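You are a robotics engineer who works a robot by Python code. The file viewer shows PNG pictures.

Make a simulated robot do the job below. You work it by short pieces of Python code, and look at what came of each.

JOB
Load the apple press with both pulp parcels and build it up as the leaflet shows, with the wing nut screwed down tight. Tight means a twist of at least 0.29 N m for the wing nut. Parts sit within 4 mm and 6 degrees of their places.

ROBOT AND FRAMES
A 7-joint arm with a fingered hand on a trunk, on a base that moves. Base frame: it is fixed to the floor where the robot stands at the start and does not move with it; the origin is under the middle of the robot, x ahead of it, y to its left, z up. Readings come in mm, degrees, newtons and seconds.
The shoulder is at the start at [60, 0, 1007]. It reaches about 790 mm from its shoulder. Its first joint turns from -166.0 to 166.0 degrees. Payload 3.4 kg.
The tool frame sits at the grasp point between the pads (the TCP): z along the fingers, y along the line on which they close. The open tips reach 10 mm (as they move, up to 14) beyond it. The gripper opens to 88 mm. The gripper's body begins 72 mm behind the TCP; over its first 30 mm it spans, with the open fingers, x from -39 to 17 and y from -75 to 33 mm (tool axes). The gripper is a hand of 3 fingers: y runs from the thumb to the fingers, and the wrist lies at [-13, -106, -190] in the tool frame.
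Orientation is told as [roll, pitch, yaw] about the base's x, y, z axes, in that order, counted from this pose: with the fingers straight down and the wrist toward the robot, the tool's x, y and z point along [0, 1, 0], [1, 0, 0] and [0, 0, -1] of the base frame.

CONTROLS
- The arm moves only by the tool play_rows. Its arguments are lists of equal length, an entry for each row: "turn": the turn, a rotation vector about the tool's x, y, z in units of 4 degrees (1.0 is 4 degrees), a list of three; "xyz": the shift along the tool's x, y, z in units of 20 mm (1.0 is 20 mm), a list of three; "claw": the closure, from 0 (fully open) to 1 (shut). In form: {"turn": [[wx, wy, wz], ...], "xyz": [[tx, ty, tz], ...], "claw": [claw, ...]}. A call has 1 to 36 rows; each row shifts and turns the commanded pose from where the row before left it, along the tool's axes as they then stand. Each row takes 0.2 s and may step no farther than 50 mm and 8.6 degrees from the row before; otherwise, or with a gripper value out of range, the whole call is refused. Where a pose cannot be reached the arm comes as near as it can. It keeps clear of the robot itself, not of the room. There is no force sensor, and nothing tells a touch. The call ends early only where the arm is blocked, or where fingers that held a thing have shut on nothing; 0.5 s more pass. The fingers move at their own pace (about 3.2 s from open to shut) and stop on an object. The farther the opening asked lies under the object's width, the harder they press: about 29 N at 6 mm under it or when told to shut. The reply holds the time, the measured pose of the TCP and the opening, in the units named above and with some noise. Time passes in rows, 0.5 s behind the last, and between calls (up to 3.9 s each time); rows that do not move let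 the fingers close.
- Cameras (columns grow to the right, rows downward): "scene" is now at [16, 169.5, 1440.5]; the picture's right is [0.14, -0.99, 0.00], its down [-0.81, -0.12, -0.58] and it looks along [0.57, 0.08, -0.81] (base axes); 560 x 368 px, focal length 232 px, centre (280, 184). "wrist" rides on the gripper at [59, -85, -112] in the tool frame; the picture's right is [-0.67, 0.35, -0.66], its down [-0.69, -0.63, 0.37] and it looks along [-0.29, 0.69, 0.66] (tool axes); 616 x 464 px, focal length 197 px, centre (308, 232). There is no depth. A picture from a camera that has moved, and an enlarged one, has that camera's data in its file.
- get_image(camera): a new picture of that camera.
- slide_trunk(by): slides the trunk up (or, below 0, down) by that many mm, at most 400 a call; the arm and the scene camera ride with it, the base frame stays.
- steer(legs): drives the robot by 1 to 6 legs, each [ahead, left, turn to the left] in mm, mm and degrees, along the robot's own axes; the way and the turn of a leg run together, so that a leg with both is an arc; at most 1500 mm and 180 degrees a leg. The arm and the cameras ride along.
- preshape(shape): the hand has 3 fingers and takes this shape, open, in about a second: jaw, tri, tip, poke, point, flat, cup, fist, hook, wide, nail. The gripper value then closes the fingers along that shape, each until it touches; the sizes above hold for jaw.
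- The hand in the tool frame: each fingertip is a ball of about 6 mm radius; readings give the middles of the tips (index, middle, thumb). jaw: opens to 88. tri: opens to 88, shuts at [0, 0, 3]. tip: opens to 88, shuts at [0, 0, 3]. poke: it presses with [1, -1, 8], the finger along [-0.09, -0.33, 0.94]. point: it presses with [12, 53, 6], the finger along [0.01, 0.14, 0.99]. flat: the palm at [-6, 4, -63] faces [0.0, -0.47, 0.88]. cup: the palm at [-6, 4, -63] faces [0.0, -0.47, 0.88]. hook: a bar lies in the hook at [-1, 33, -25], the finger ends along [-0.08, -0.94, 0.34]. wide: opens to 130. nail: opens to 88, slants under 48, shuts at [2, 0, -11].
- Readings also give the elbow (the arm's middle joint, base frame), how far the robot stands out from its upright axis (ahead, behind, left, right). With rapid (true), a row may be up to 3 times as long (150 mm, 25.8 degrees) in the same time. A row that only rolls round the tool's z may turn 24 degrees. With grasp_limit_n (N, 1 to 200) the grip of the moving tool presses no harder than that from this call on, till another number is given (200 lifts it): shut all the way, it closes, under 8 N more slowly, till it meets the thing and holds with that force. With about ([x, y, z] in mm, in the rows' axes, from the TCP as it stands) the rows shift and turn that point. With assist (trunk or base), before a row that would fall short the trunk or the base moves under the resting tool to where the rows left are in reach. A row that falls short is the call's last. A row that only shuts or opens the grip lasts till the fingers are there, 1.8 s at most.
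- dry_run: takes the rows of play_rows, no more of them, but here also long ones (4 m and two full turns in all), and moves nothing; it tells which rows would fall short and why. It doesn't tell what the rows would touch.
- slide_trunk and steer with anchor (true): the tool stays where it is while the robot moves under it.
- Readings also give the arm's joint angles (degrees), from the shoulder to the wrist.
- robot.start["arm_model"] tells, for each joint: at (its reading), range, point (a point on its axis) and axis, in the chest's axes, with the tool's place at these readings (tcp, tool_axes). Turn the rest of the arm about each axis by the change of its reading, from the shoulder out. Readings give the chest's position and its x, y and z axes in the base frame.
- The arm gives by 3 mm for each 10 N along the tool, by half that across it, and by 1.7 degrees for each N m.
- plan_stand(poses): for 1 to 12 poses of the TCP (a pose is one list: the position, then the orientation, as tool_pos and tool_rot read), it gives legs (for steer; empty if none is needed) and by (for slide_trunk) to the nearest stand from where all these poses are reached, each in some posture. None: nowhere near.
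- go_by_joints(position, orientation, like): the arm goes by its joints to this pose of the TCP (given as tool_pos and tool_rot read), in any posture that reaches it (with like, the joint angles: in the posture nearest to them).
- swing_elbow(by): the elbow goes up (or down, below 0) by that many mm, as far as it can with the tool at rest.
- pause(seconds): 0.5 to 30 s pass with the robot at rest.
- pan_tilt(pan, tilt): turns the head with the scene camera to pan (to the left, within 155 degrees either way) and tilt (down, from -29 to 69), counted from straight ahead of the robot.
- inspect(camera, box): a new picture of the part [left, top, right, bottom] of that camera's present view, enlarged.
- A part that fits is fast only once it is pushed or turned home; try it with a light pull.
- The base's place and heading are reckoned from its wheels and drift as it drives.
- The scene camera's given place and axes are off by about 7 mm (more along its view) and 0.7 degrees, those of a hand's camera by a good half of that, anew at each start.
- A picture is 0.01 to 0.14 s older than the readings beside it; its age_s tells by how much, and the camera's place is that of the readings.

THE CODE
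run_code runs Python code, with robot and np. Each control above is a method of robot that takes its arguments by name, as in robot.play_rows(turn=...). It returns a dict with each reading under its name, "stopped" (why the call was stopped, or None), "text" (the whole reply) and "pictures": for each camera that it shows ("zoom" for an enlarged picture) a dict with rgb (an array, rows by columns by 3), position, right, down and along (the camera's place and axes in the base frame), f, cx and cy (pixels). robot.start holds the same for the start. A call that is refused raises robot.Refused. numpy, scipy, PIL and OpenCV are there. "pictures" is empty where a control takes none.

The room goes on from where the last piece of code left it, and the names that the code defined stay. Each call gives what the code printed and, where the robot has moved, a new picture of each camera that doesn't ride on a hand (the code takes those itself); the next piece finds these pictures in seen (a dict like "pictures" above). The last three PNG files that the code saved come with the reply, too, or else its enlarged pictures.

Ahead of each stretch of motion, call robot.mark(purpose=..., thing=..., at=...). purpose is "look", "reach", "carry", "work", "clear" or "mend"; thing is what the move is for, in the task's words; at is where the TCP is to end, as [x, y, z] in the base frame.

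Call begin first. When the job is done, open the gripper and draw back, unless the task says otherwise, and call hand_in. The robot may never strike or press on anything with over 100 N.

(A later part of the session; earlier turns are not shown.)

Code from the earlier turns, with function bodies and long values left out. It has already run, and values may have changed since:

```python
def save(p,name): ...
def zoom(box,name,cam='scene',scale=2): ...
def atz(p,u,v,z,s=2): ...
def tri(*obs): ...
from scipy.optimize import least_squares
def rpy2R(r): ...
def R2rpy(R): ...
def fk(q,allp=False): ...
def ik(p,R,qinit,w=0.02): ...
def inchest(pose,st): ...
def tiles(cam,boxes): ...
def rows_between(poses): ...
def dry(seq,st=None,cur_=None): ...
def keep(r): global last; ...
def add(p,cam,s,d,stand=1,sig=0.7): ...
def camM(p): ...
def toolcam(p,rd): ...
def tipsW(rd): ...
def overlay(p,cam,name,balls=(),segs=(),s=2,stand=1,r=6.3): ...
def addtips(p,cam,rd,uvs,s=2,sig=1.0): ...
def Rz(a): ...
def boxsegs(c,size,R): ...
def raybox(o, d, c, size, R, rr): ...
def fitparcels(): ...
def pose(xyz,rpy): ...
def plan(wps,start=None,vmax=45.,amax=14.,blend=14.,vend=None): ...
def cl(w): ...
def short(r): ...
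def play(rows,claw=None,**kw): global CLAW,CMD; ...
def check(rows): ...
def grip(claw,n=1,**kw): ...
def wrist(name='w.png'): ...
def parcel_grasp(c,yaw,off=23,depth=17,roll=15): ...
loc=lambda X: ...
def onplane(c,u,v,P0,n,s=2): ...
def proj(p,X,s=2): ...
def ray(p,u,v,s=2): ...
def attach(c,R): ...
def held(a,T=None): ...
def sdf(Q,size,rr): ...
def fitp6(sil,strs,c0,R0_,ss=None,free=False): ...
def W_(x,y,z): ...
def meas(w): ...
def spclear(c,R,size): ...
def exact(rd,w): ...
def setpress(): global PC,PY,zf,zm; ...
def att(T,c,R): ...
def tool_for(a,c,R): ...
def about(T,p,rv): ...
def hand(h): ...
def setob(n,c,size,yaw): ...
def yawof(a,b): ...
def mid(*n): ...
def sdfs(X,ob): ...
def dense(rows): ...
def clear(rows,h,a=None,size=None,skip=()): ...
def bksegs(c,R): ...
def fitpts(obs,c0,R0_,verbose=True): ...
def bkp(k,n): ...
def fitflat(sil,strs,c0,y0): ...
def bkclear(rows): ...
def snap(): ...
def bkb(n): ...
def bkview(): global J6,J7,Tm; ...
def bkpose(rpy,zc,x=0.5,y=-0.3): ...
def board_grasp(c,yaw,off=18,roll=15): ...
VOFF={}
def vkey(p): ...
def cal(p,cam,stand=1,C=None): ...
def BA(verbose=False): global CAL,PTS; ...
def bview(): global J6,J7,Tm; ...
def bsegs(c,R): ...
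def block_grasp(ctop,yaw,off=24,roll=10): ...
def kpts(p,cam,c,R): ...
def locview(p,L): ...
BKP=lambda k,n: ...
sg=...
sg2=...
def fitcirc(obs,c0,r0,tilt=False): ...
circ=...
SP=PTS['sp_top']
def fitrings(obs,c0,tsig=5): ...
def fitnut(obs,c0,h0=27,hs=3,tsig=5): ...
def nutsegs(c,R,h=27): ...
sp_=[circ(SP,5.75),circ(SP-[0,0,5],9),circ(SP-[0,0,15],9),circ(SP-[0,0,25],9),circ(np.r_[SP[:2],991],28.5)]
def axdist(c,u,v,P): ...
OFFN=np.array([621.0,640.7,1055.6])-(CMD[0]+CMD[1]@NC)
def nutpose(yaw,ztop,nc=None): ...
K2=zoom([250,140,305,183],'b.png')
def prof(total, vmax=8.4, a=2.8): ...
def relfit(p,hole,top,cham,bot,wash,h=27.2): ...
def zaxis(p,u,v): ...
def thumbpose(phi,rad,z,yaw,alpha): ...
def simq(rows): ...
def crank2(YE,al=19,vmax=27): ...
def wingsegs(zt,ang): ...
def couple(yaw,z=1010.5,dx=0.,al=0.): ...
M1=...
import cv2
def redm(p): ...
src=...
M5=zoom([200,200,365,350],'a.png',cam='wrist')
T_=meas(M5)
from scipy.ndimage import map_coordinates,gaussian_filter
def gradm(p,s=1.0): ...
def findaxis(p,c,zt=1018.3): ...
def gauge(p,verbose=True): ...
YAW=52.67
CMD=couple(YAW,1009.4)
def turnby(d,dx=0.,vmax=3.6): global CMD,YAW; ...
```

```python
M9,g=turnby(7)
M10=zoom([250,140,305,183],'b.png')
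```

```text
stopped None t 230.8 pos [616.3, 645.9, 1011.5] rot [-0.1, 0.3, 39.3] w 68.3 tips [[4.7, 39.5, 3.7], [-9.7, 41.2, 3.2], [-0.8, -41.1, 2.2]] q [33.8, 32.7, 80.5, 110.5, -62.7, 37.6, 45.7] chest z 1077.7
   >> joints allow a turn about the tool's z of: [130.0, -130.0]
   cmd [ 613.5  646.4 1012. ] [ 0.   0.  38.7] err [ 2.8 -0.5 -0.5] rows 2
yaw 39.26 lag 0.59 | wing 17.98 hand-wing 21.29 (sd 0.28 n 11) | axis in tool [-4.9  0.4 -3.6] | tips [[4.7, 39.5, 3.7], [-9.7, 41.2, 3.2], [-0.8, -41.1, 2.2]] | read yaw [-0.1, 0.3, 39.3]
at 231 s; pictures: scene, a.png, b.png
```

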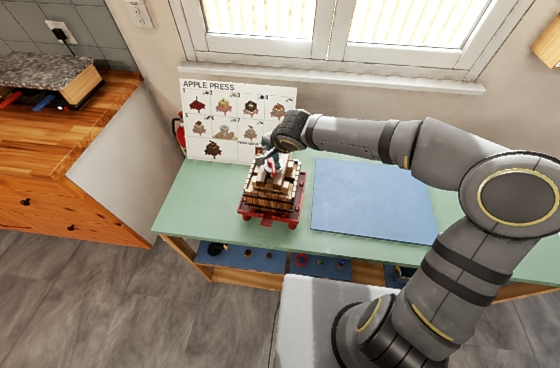

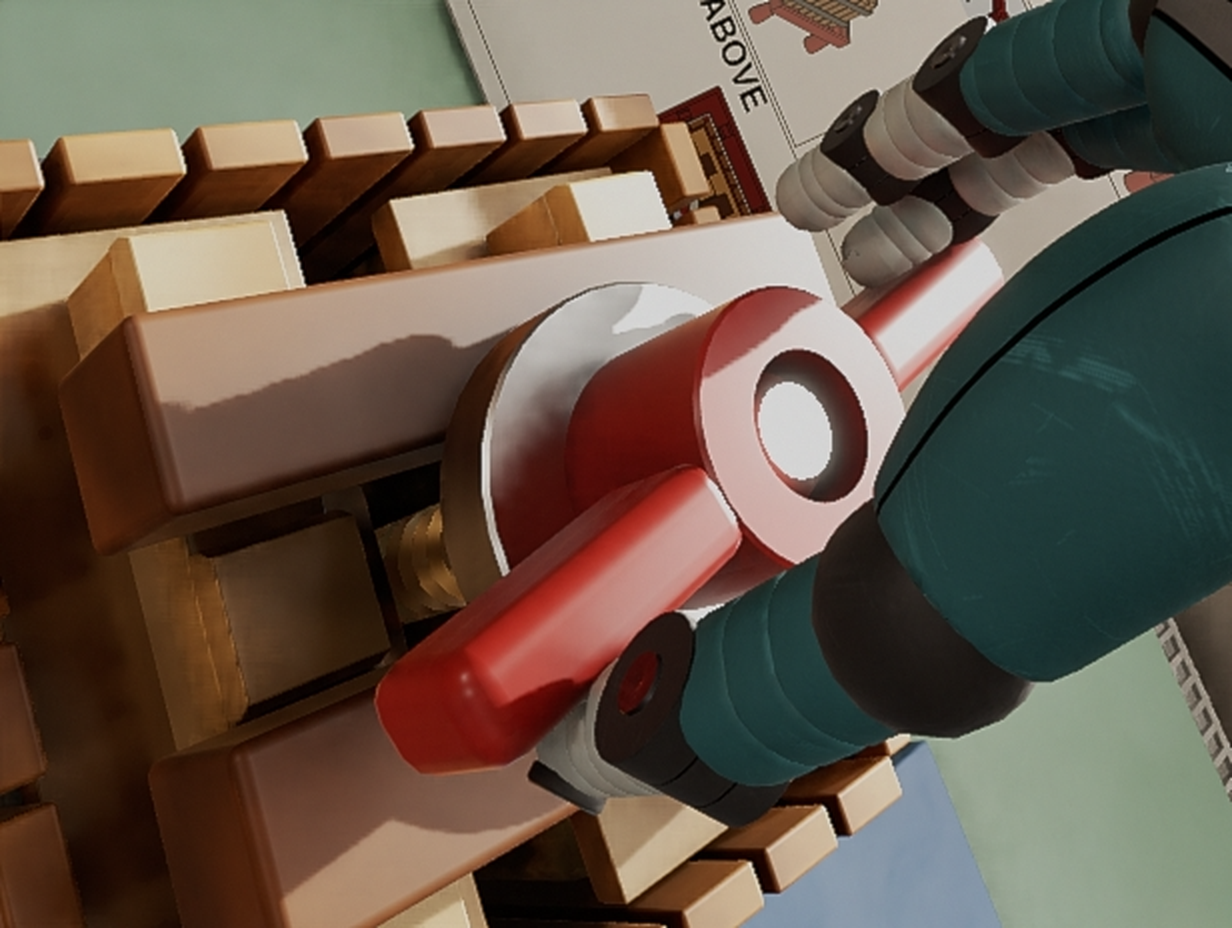

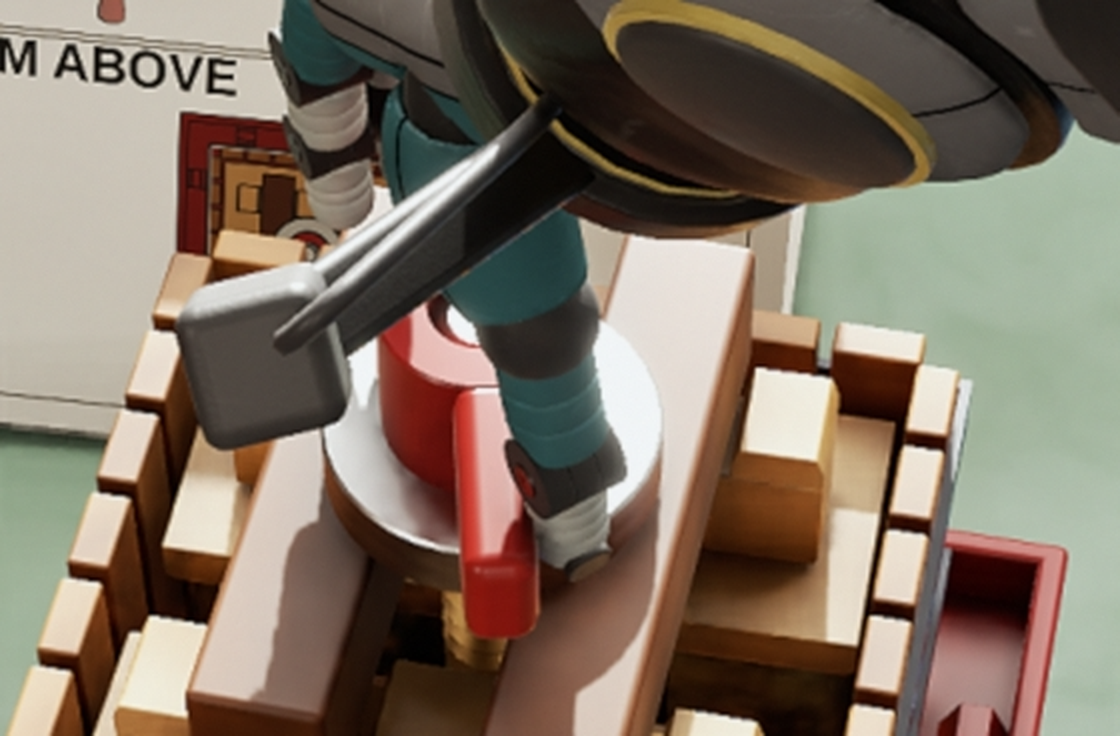

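```python
M11,g=turnby(8,vmax=4)
M12=zoom([250,140,305,183],'b.png')
```

```text
stopped None t 231.9 pos [615.8, 646.1, 1011.1] rot [0.0, 0.0, 31.5] w 69.0 tips [[4.7, 39.5, 3.7], [-9.7, 41.2, 3.2], [-1.6, -41.8, 1.8]] q [29.6, 28.3, 76.4, 110.5, -63.5, 38.6, 55.8] chest z 1077.7
   >> joints allow a turn about the tool's z of: [120.0, -140.0]
   cmd [ 614.1  646.6 1011.9] [ 0.   0.  30.7] err [ 1.7 -0.5 -0.8] rows 2
yaw 31.54 lag 0.87 | wing 11.09 hand-wing 20.45 (sd 1.31 n 11) | axis in tool [-4.7 -0.5 -4.5] | tips [[4.7, 39.5, 3.7], [-9.7, 41.2, 3.2], [-1.6, -41.8, 1.8]] | read yaw [0.0, 0.0, 31.5]
at 232 s; pictures: scene, a.png, b.png
```

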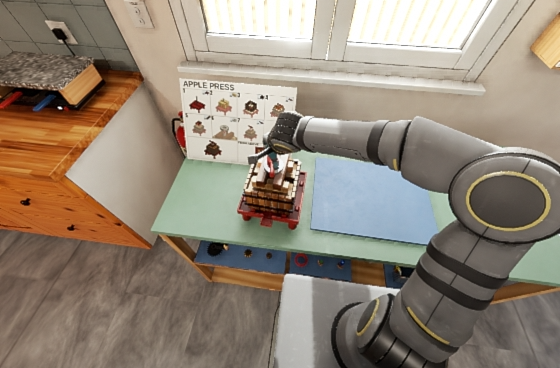

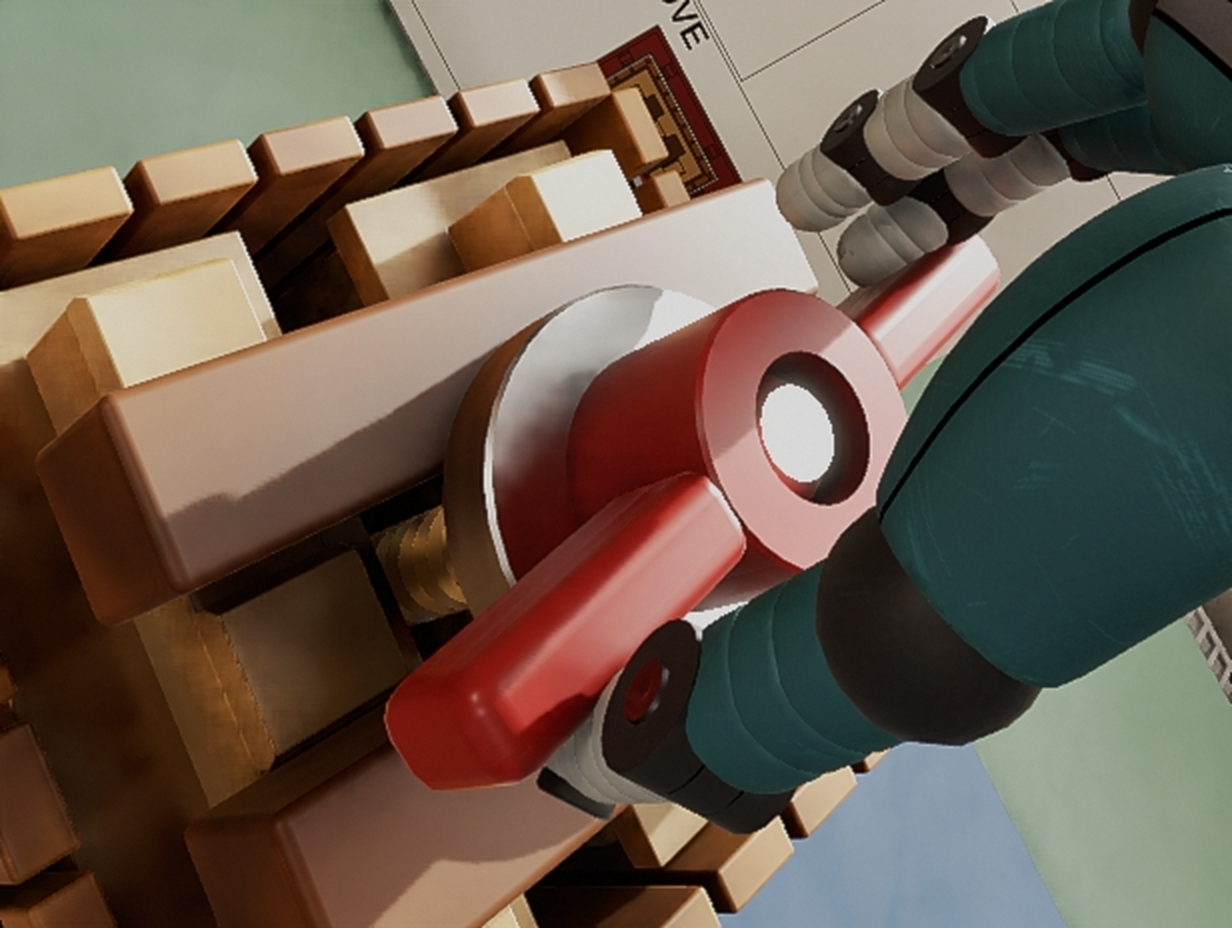

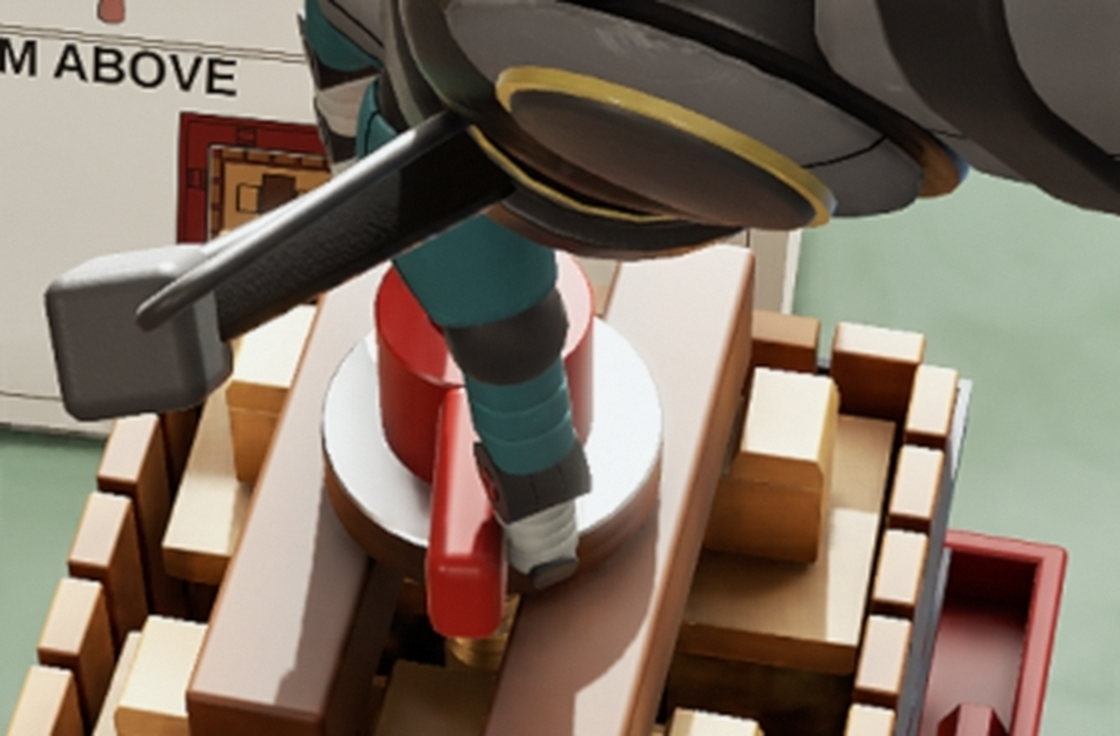

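```python
M13,g=turnby(7.5,vmax=4)
M14=zoom([250,140,305,183],'b.png')
```

```text
stopped None t 232.9 pos [616.6, 646.6, 1011.1] rot [0.1, -0.1, 24.8] w 69.8 tips [[4.7, 39.5, 3.7], [-8.9, 40.8, 2.6], [-2.7, -42.0, 2.1]] q [25.4, 25.8, 72.6, 110.1, -64.2, 40.8, 64.2] chest z 1077.7
   >> joints allow a turn about the tool's z of: [110.0, -140.0]
   cmd [ 614.6  646.7 1011.8] [ 0.   0.  23.2] err [ 2.  -0.1 -0.7] rows 2
yaw 24.80 lag 1.63 | wing 6.12 hand-wing 18.68 (sd 1.39 n 11) | axis in tool [-4.4 -0.6 -4.6] | tips [[4.7, 39.5, 3.7], [-8.9, 40.8, 2.6], [-2.7, -42.0, 2.1]] | read yaw [0.1, -0.1, 24.8]
at 233 s; pictures: scene, a.png, b.png
```

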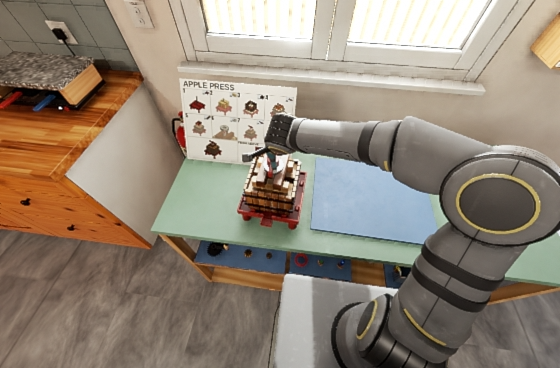

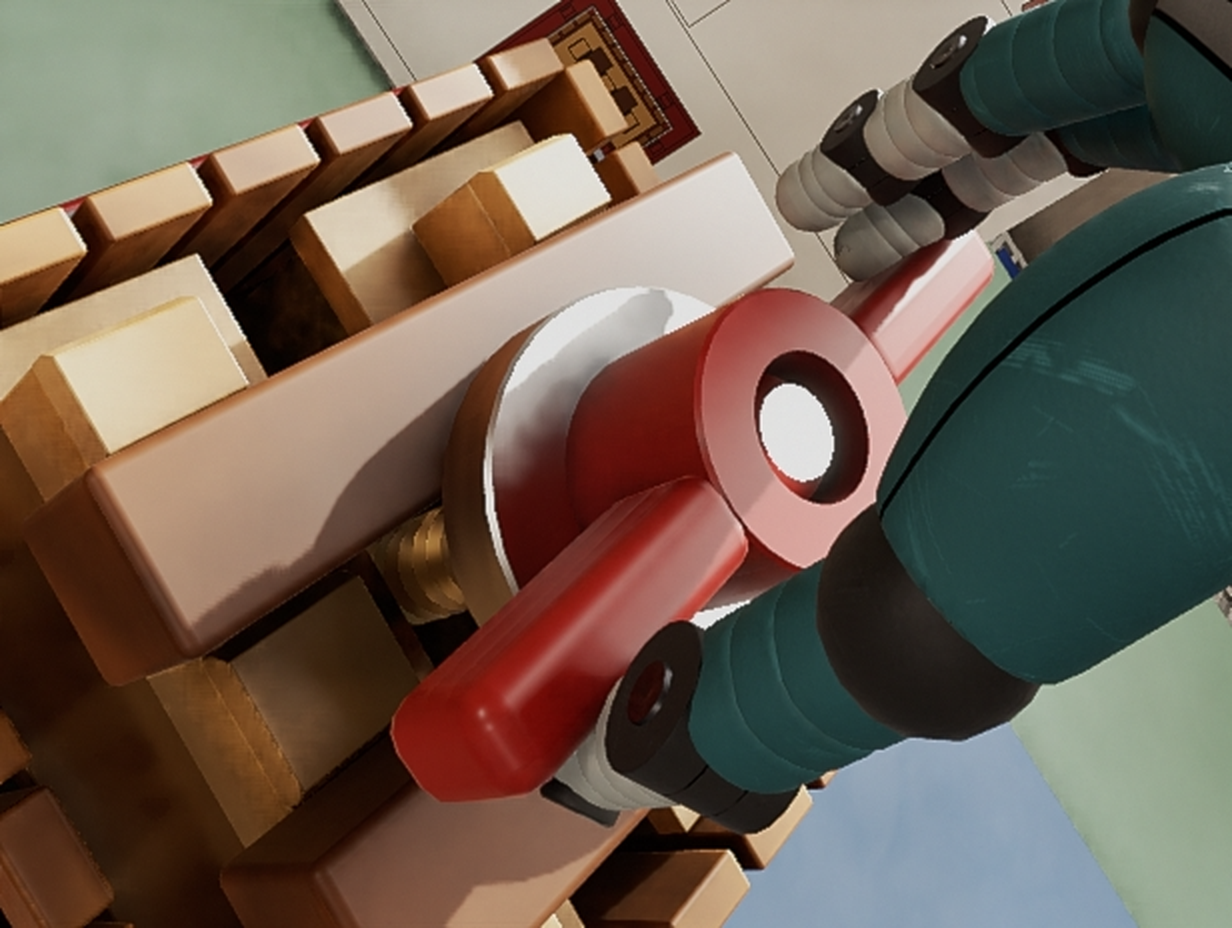

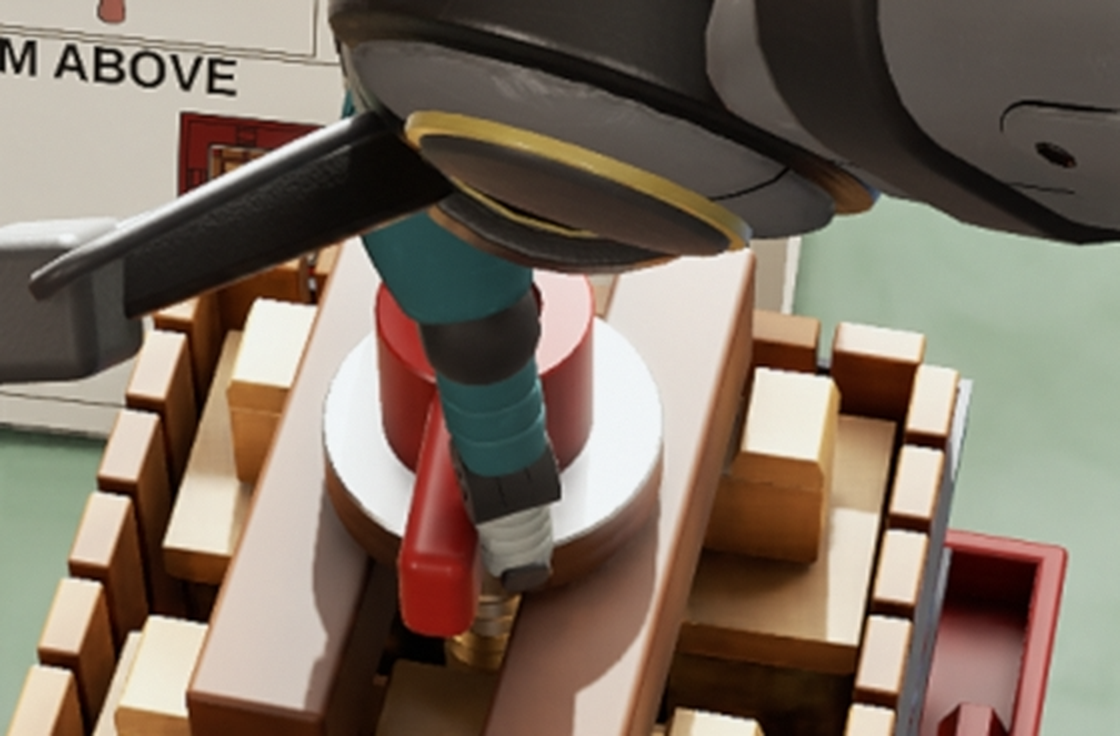

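```python
a_=couple(35,1009.5)
w=[a_,(a_[0]+[0,0,55],a_[1]),pose([600,470,1100],[0,0,35])]
rows=plan(w,vmax=36,amax=10,blend=10)
for T in rows[:9]: print(T[0].round(1),R2rpy(T[1]))
Q=simq(rows);print(Q[-1],Q[:,5].min())
if check(rows):
    robot.mark(purpose='clear',thing='wing nut',at=[float(x) for x in rows[-1][0]+OFFN])
    r=play(rows,0.)
    N1=zoom([225,130,325,235],'a.png');N2=zoom([240,145,315,200],'b.png');N3=zoom([0,0,616,464],'c.png',cam='wrist')
```

```text
[ 614.6  646.7 1011.8] [ 0.   0.  24.3]
[ 614.4  646.7 1011.9] [ 0.   0.  26.9]
[ 614.1  646.6 1012.2] [ 0.   0.  31.1]
[ 613.8  646.5 1030.2] [ 0.  0. 35.]
[ 613.5  642.9 1063.6] [ 0.  0. 35.]
[ 611.   611.2 1073.8] [ 0.  0. 35.]
[ 608.4  577.9 1080. ] [ 0.  0. 35.]
[ 605.8  544.5 1086.2] [ 0.  0. 35.]
[ 603.4  513.1 1092. ] [ 0.  0. 35.]
[ 85.4  53.  123.4 122.4 -57.3  58.8  26.2] 38.27311389470372
12 rows: every row is in reach
stopped None t 235.9 pos [603.2, 469.5, 1100.4] rot [0.0, 0.0, 34.8] w 86.1 tips [[4.5, 49.3, 1.6], [-8.7, 50.3, 3.7], [-0.2, -50.3, 1.0]] q [86.7, 49.7, 122.8, 121.5, -54.3, 56.4, 24.4] chest z 1077.7
   >> joints allow a turn about the tool's z of: [160.0, -130.0]
   cmd [ 600.  470. 1100.] [ 0.  0. 35.] err [ 3.2 -0.5  0.4] rows 12
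at 236 s; pictures: scene, a.png, b.png, c.png
```

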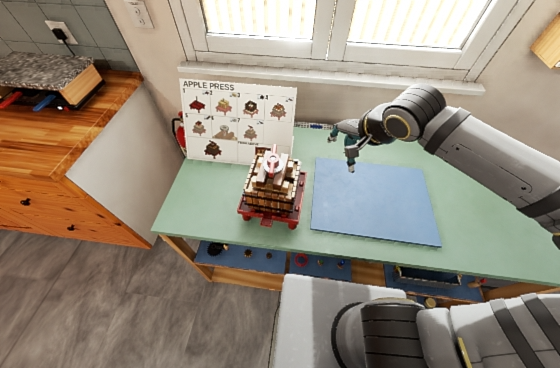

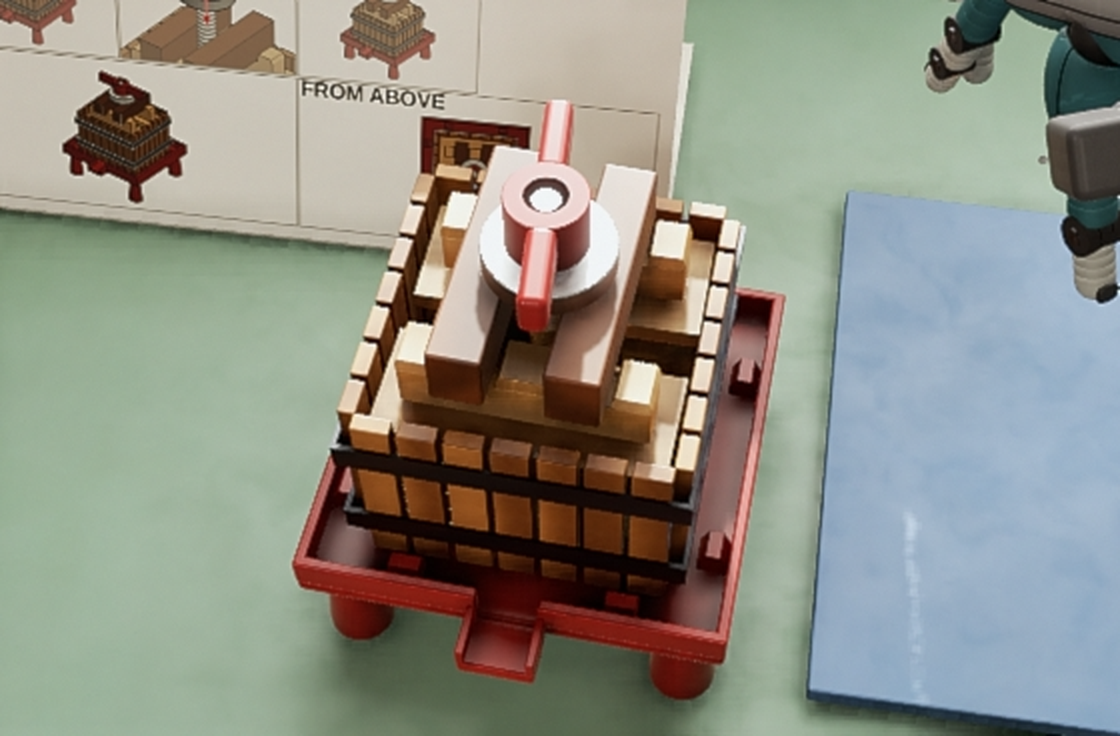

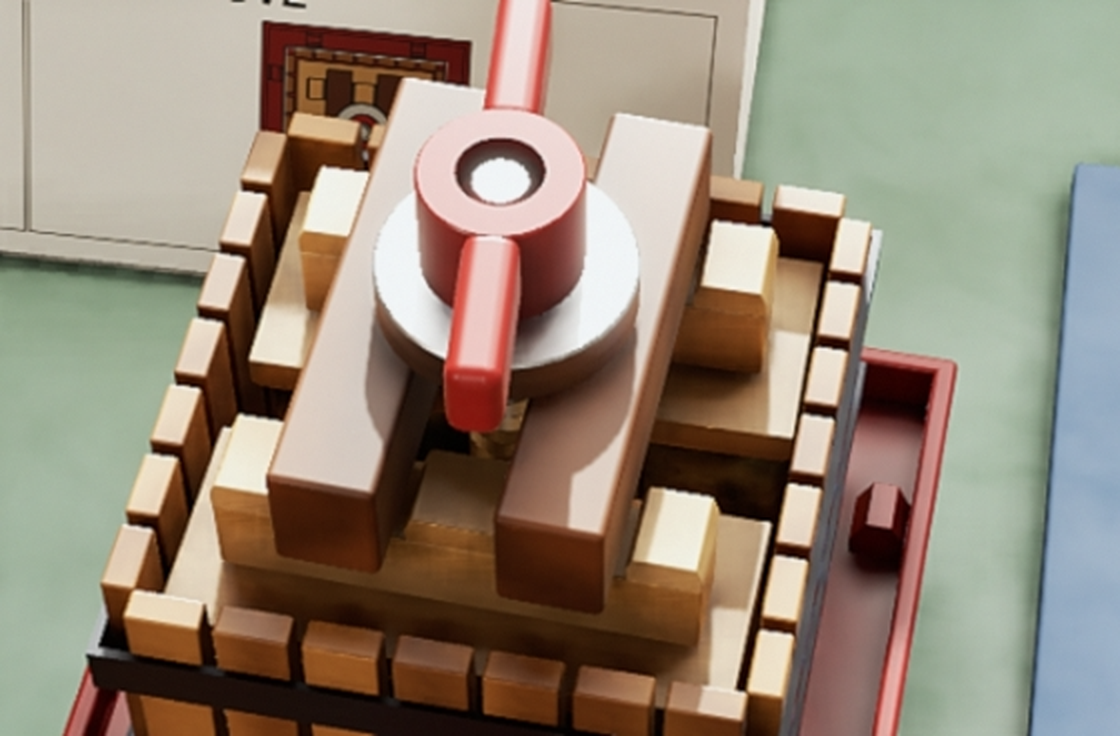

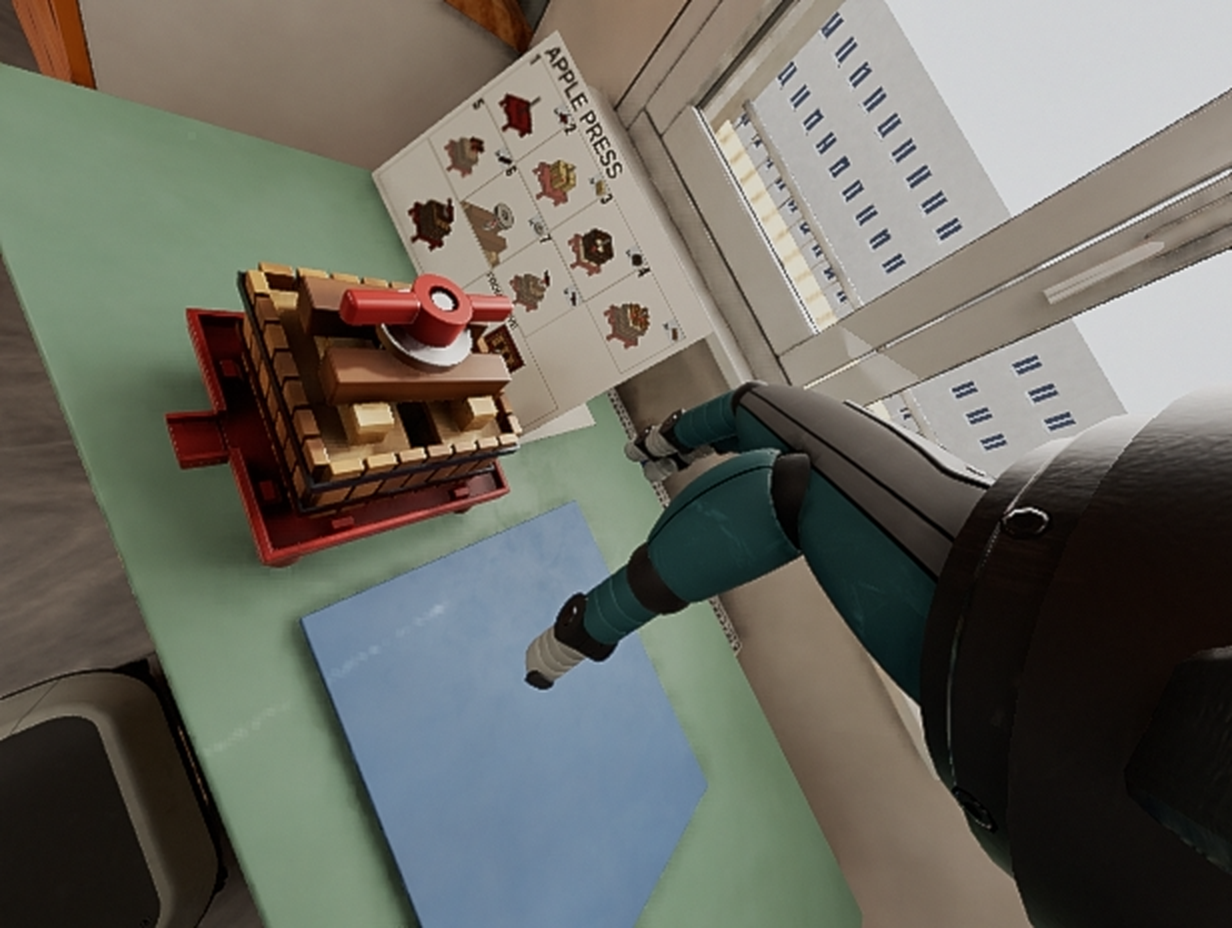

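```python
N4=zoom([250,140,305,183],'a.png')
zt=1018.0
overlay(N4,'s','a.png',segs=nutsegs(np.r_[SP[:2],zt],np.eye(3),27.7)+wingsegs(zt,5)+sp_[-1:]+list(sg)+list(sg2))
N5=zoom([100,120,280,270],'b.png',cam='wrist')
def shift(a,b,box):
    x0,y0,x1,y1=[v//2 for v in box];f=lambda p:cv2.cvtColor(p['rgb'][y0:y1,x0:x1],cv2.COLOR_RGB2GRAY).astype(np.float32)
    s,_=cv2.phaseCorrelate(f(a),f(b),cv2.createHanningWindow((x1-x0,y1-y0),cv2.CV_32F));return np.round(np.array(s)*0.35,2).tolist()
for n,b in {'leaflet':(0,20,140,110),'right tooth':(720,350,860,580),'basket right':(820,310,980,730),'tray':(940,510,1100,700),'left block end':(170,620,360,736),'left tooth':(150,290,300,590)}.items(): print(n,'moved since before screwing (mm)',shift(K2,N4,b))
print('wing end since tightening (mm)',shift(M14,N4,(385,560,470,660)))
```

```text
leaflet moved since before screwing (mm) [-0.25, 0.1]
right tooth moved since before screwing (mm) [-0.07, -0.01]
basket right moved since before screwing (mm) [-0.16, -0.19]
tray moved since before screwing (mm) [-0.19, -0.13]
left block end moved since before screwing (mm) [-0.39, -0.15]
left tooth moved since before screwing (mm) [0.12, -0.18]
wing end since tightening (mm) [2.25, 0.36]
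at 236 s; pictures: a.png, b.png
```

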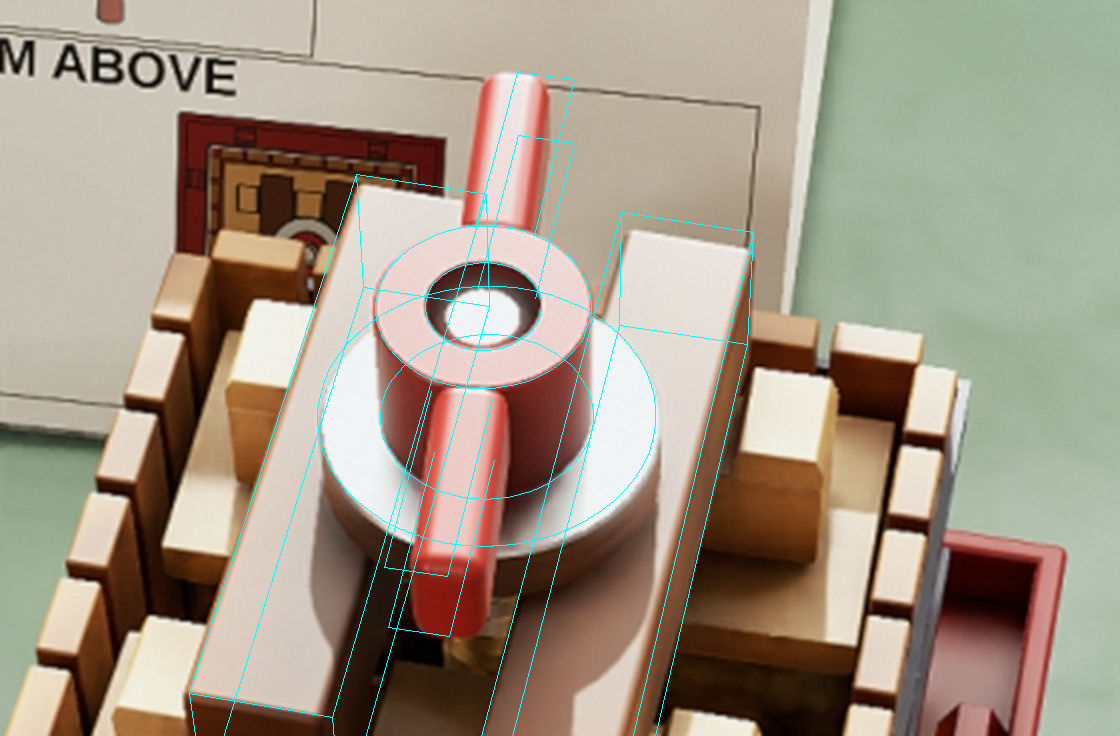

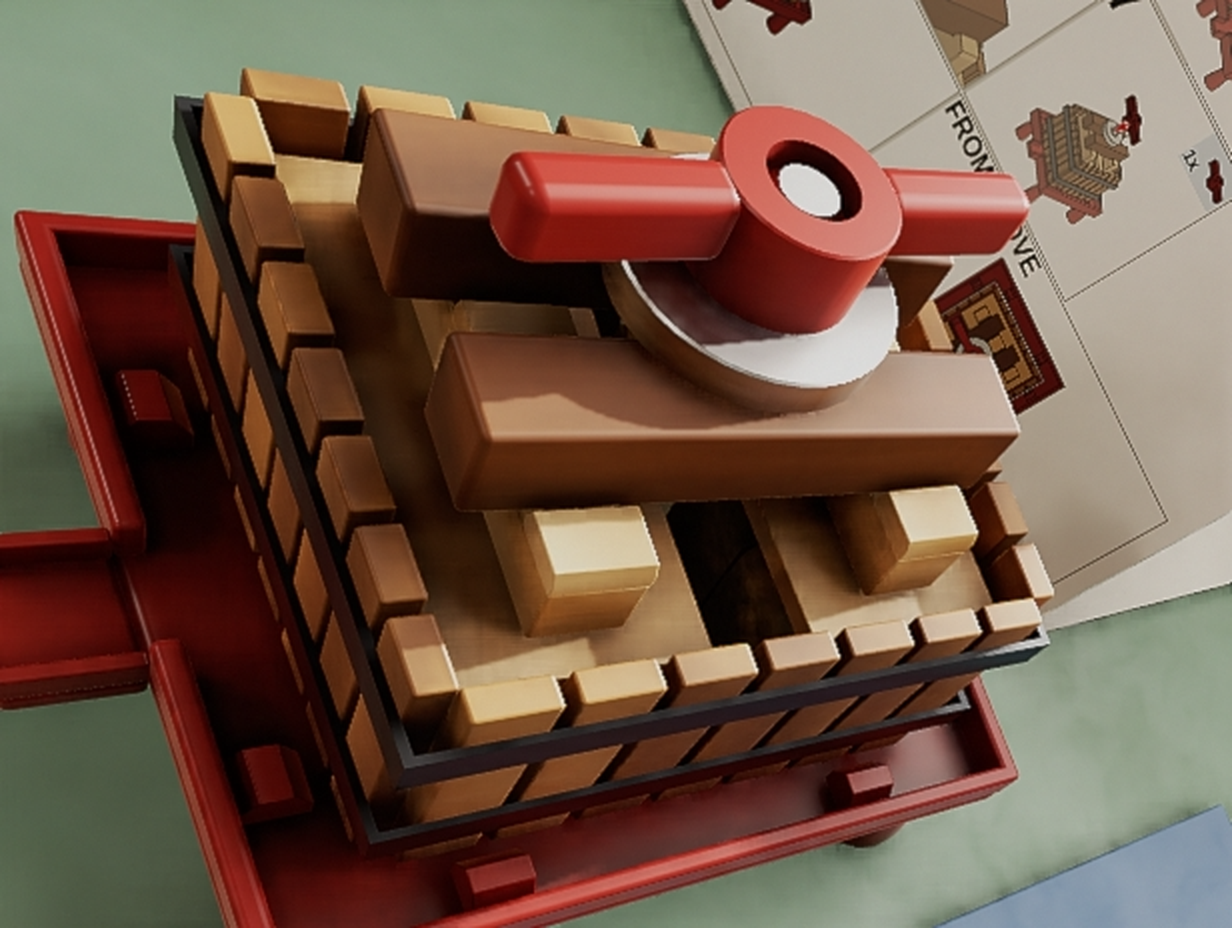

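```python
r=robot.pause(seconds=3)
N6=zoom([250,140,305,183],'a.png')
print('leaflet',shift(N4,N6,(0,20,140,110)),'near wing',shift(N4,N6,(385,520,520,660)),'far wing',shift(N4,N6,(450,50,580,200)))
print('vs the 0.5 N m picture',shift(M12,N6,(395,560,500,660)))
```

```text
leaflet [0.05, 0.16] near wing [0.07, -0.01] far wing [0.11, 0.15]
vs the 0.5 N m picture [-2.65, -0.06]
at 239 s; pictures: scene, a.png
```

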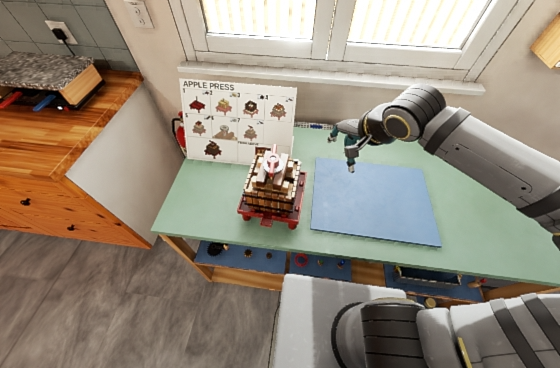

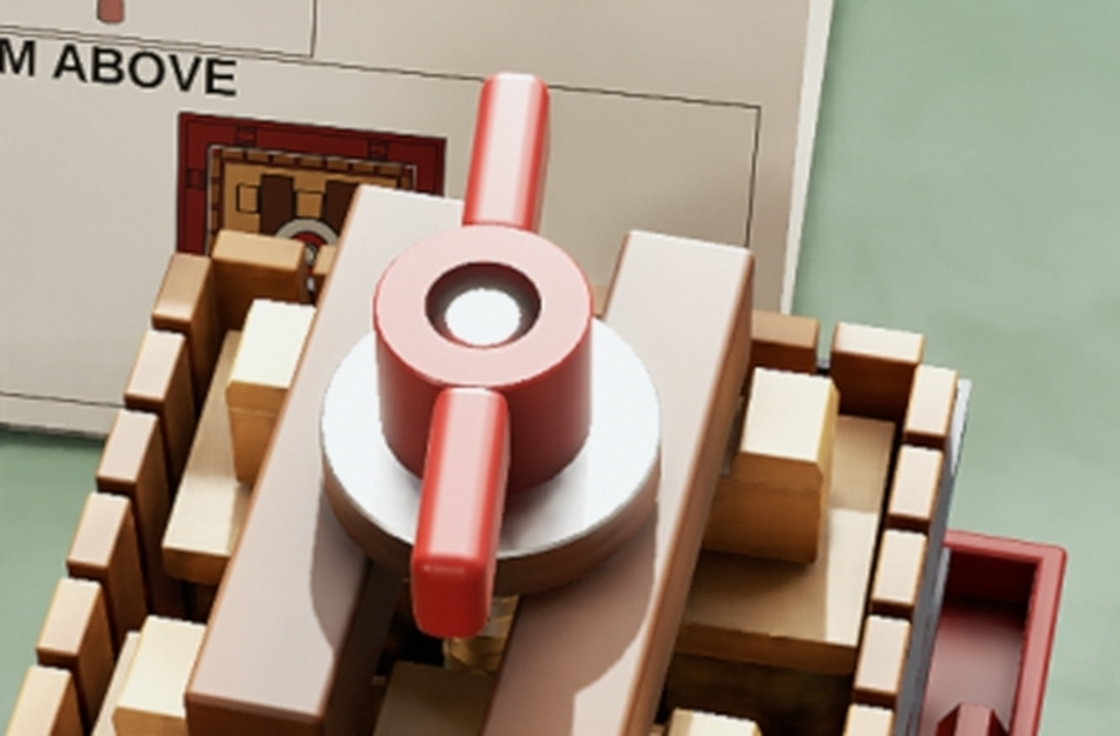

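Request:
hand_in()

```text
Handed in.
```

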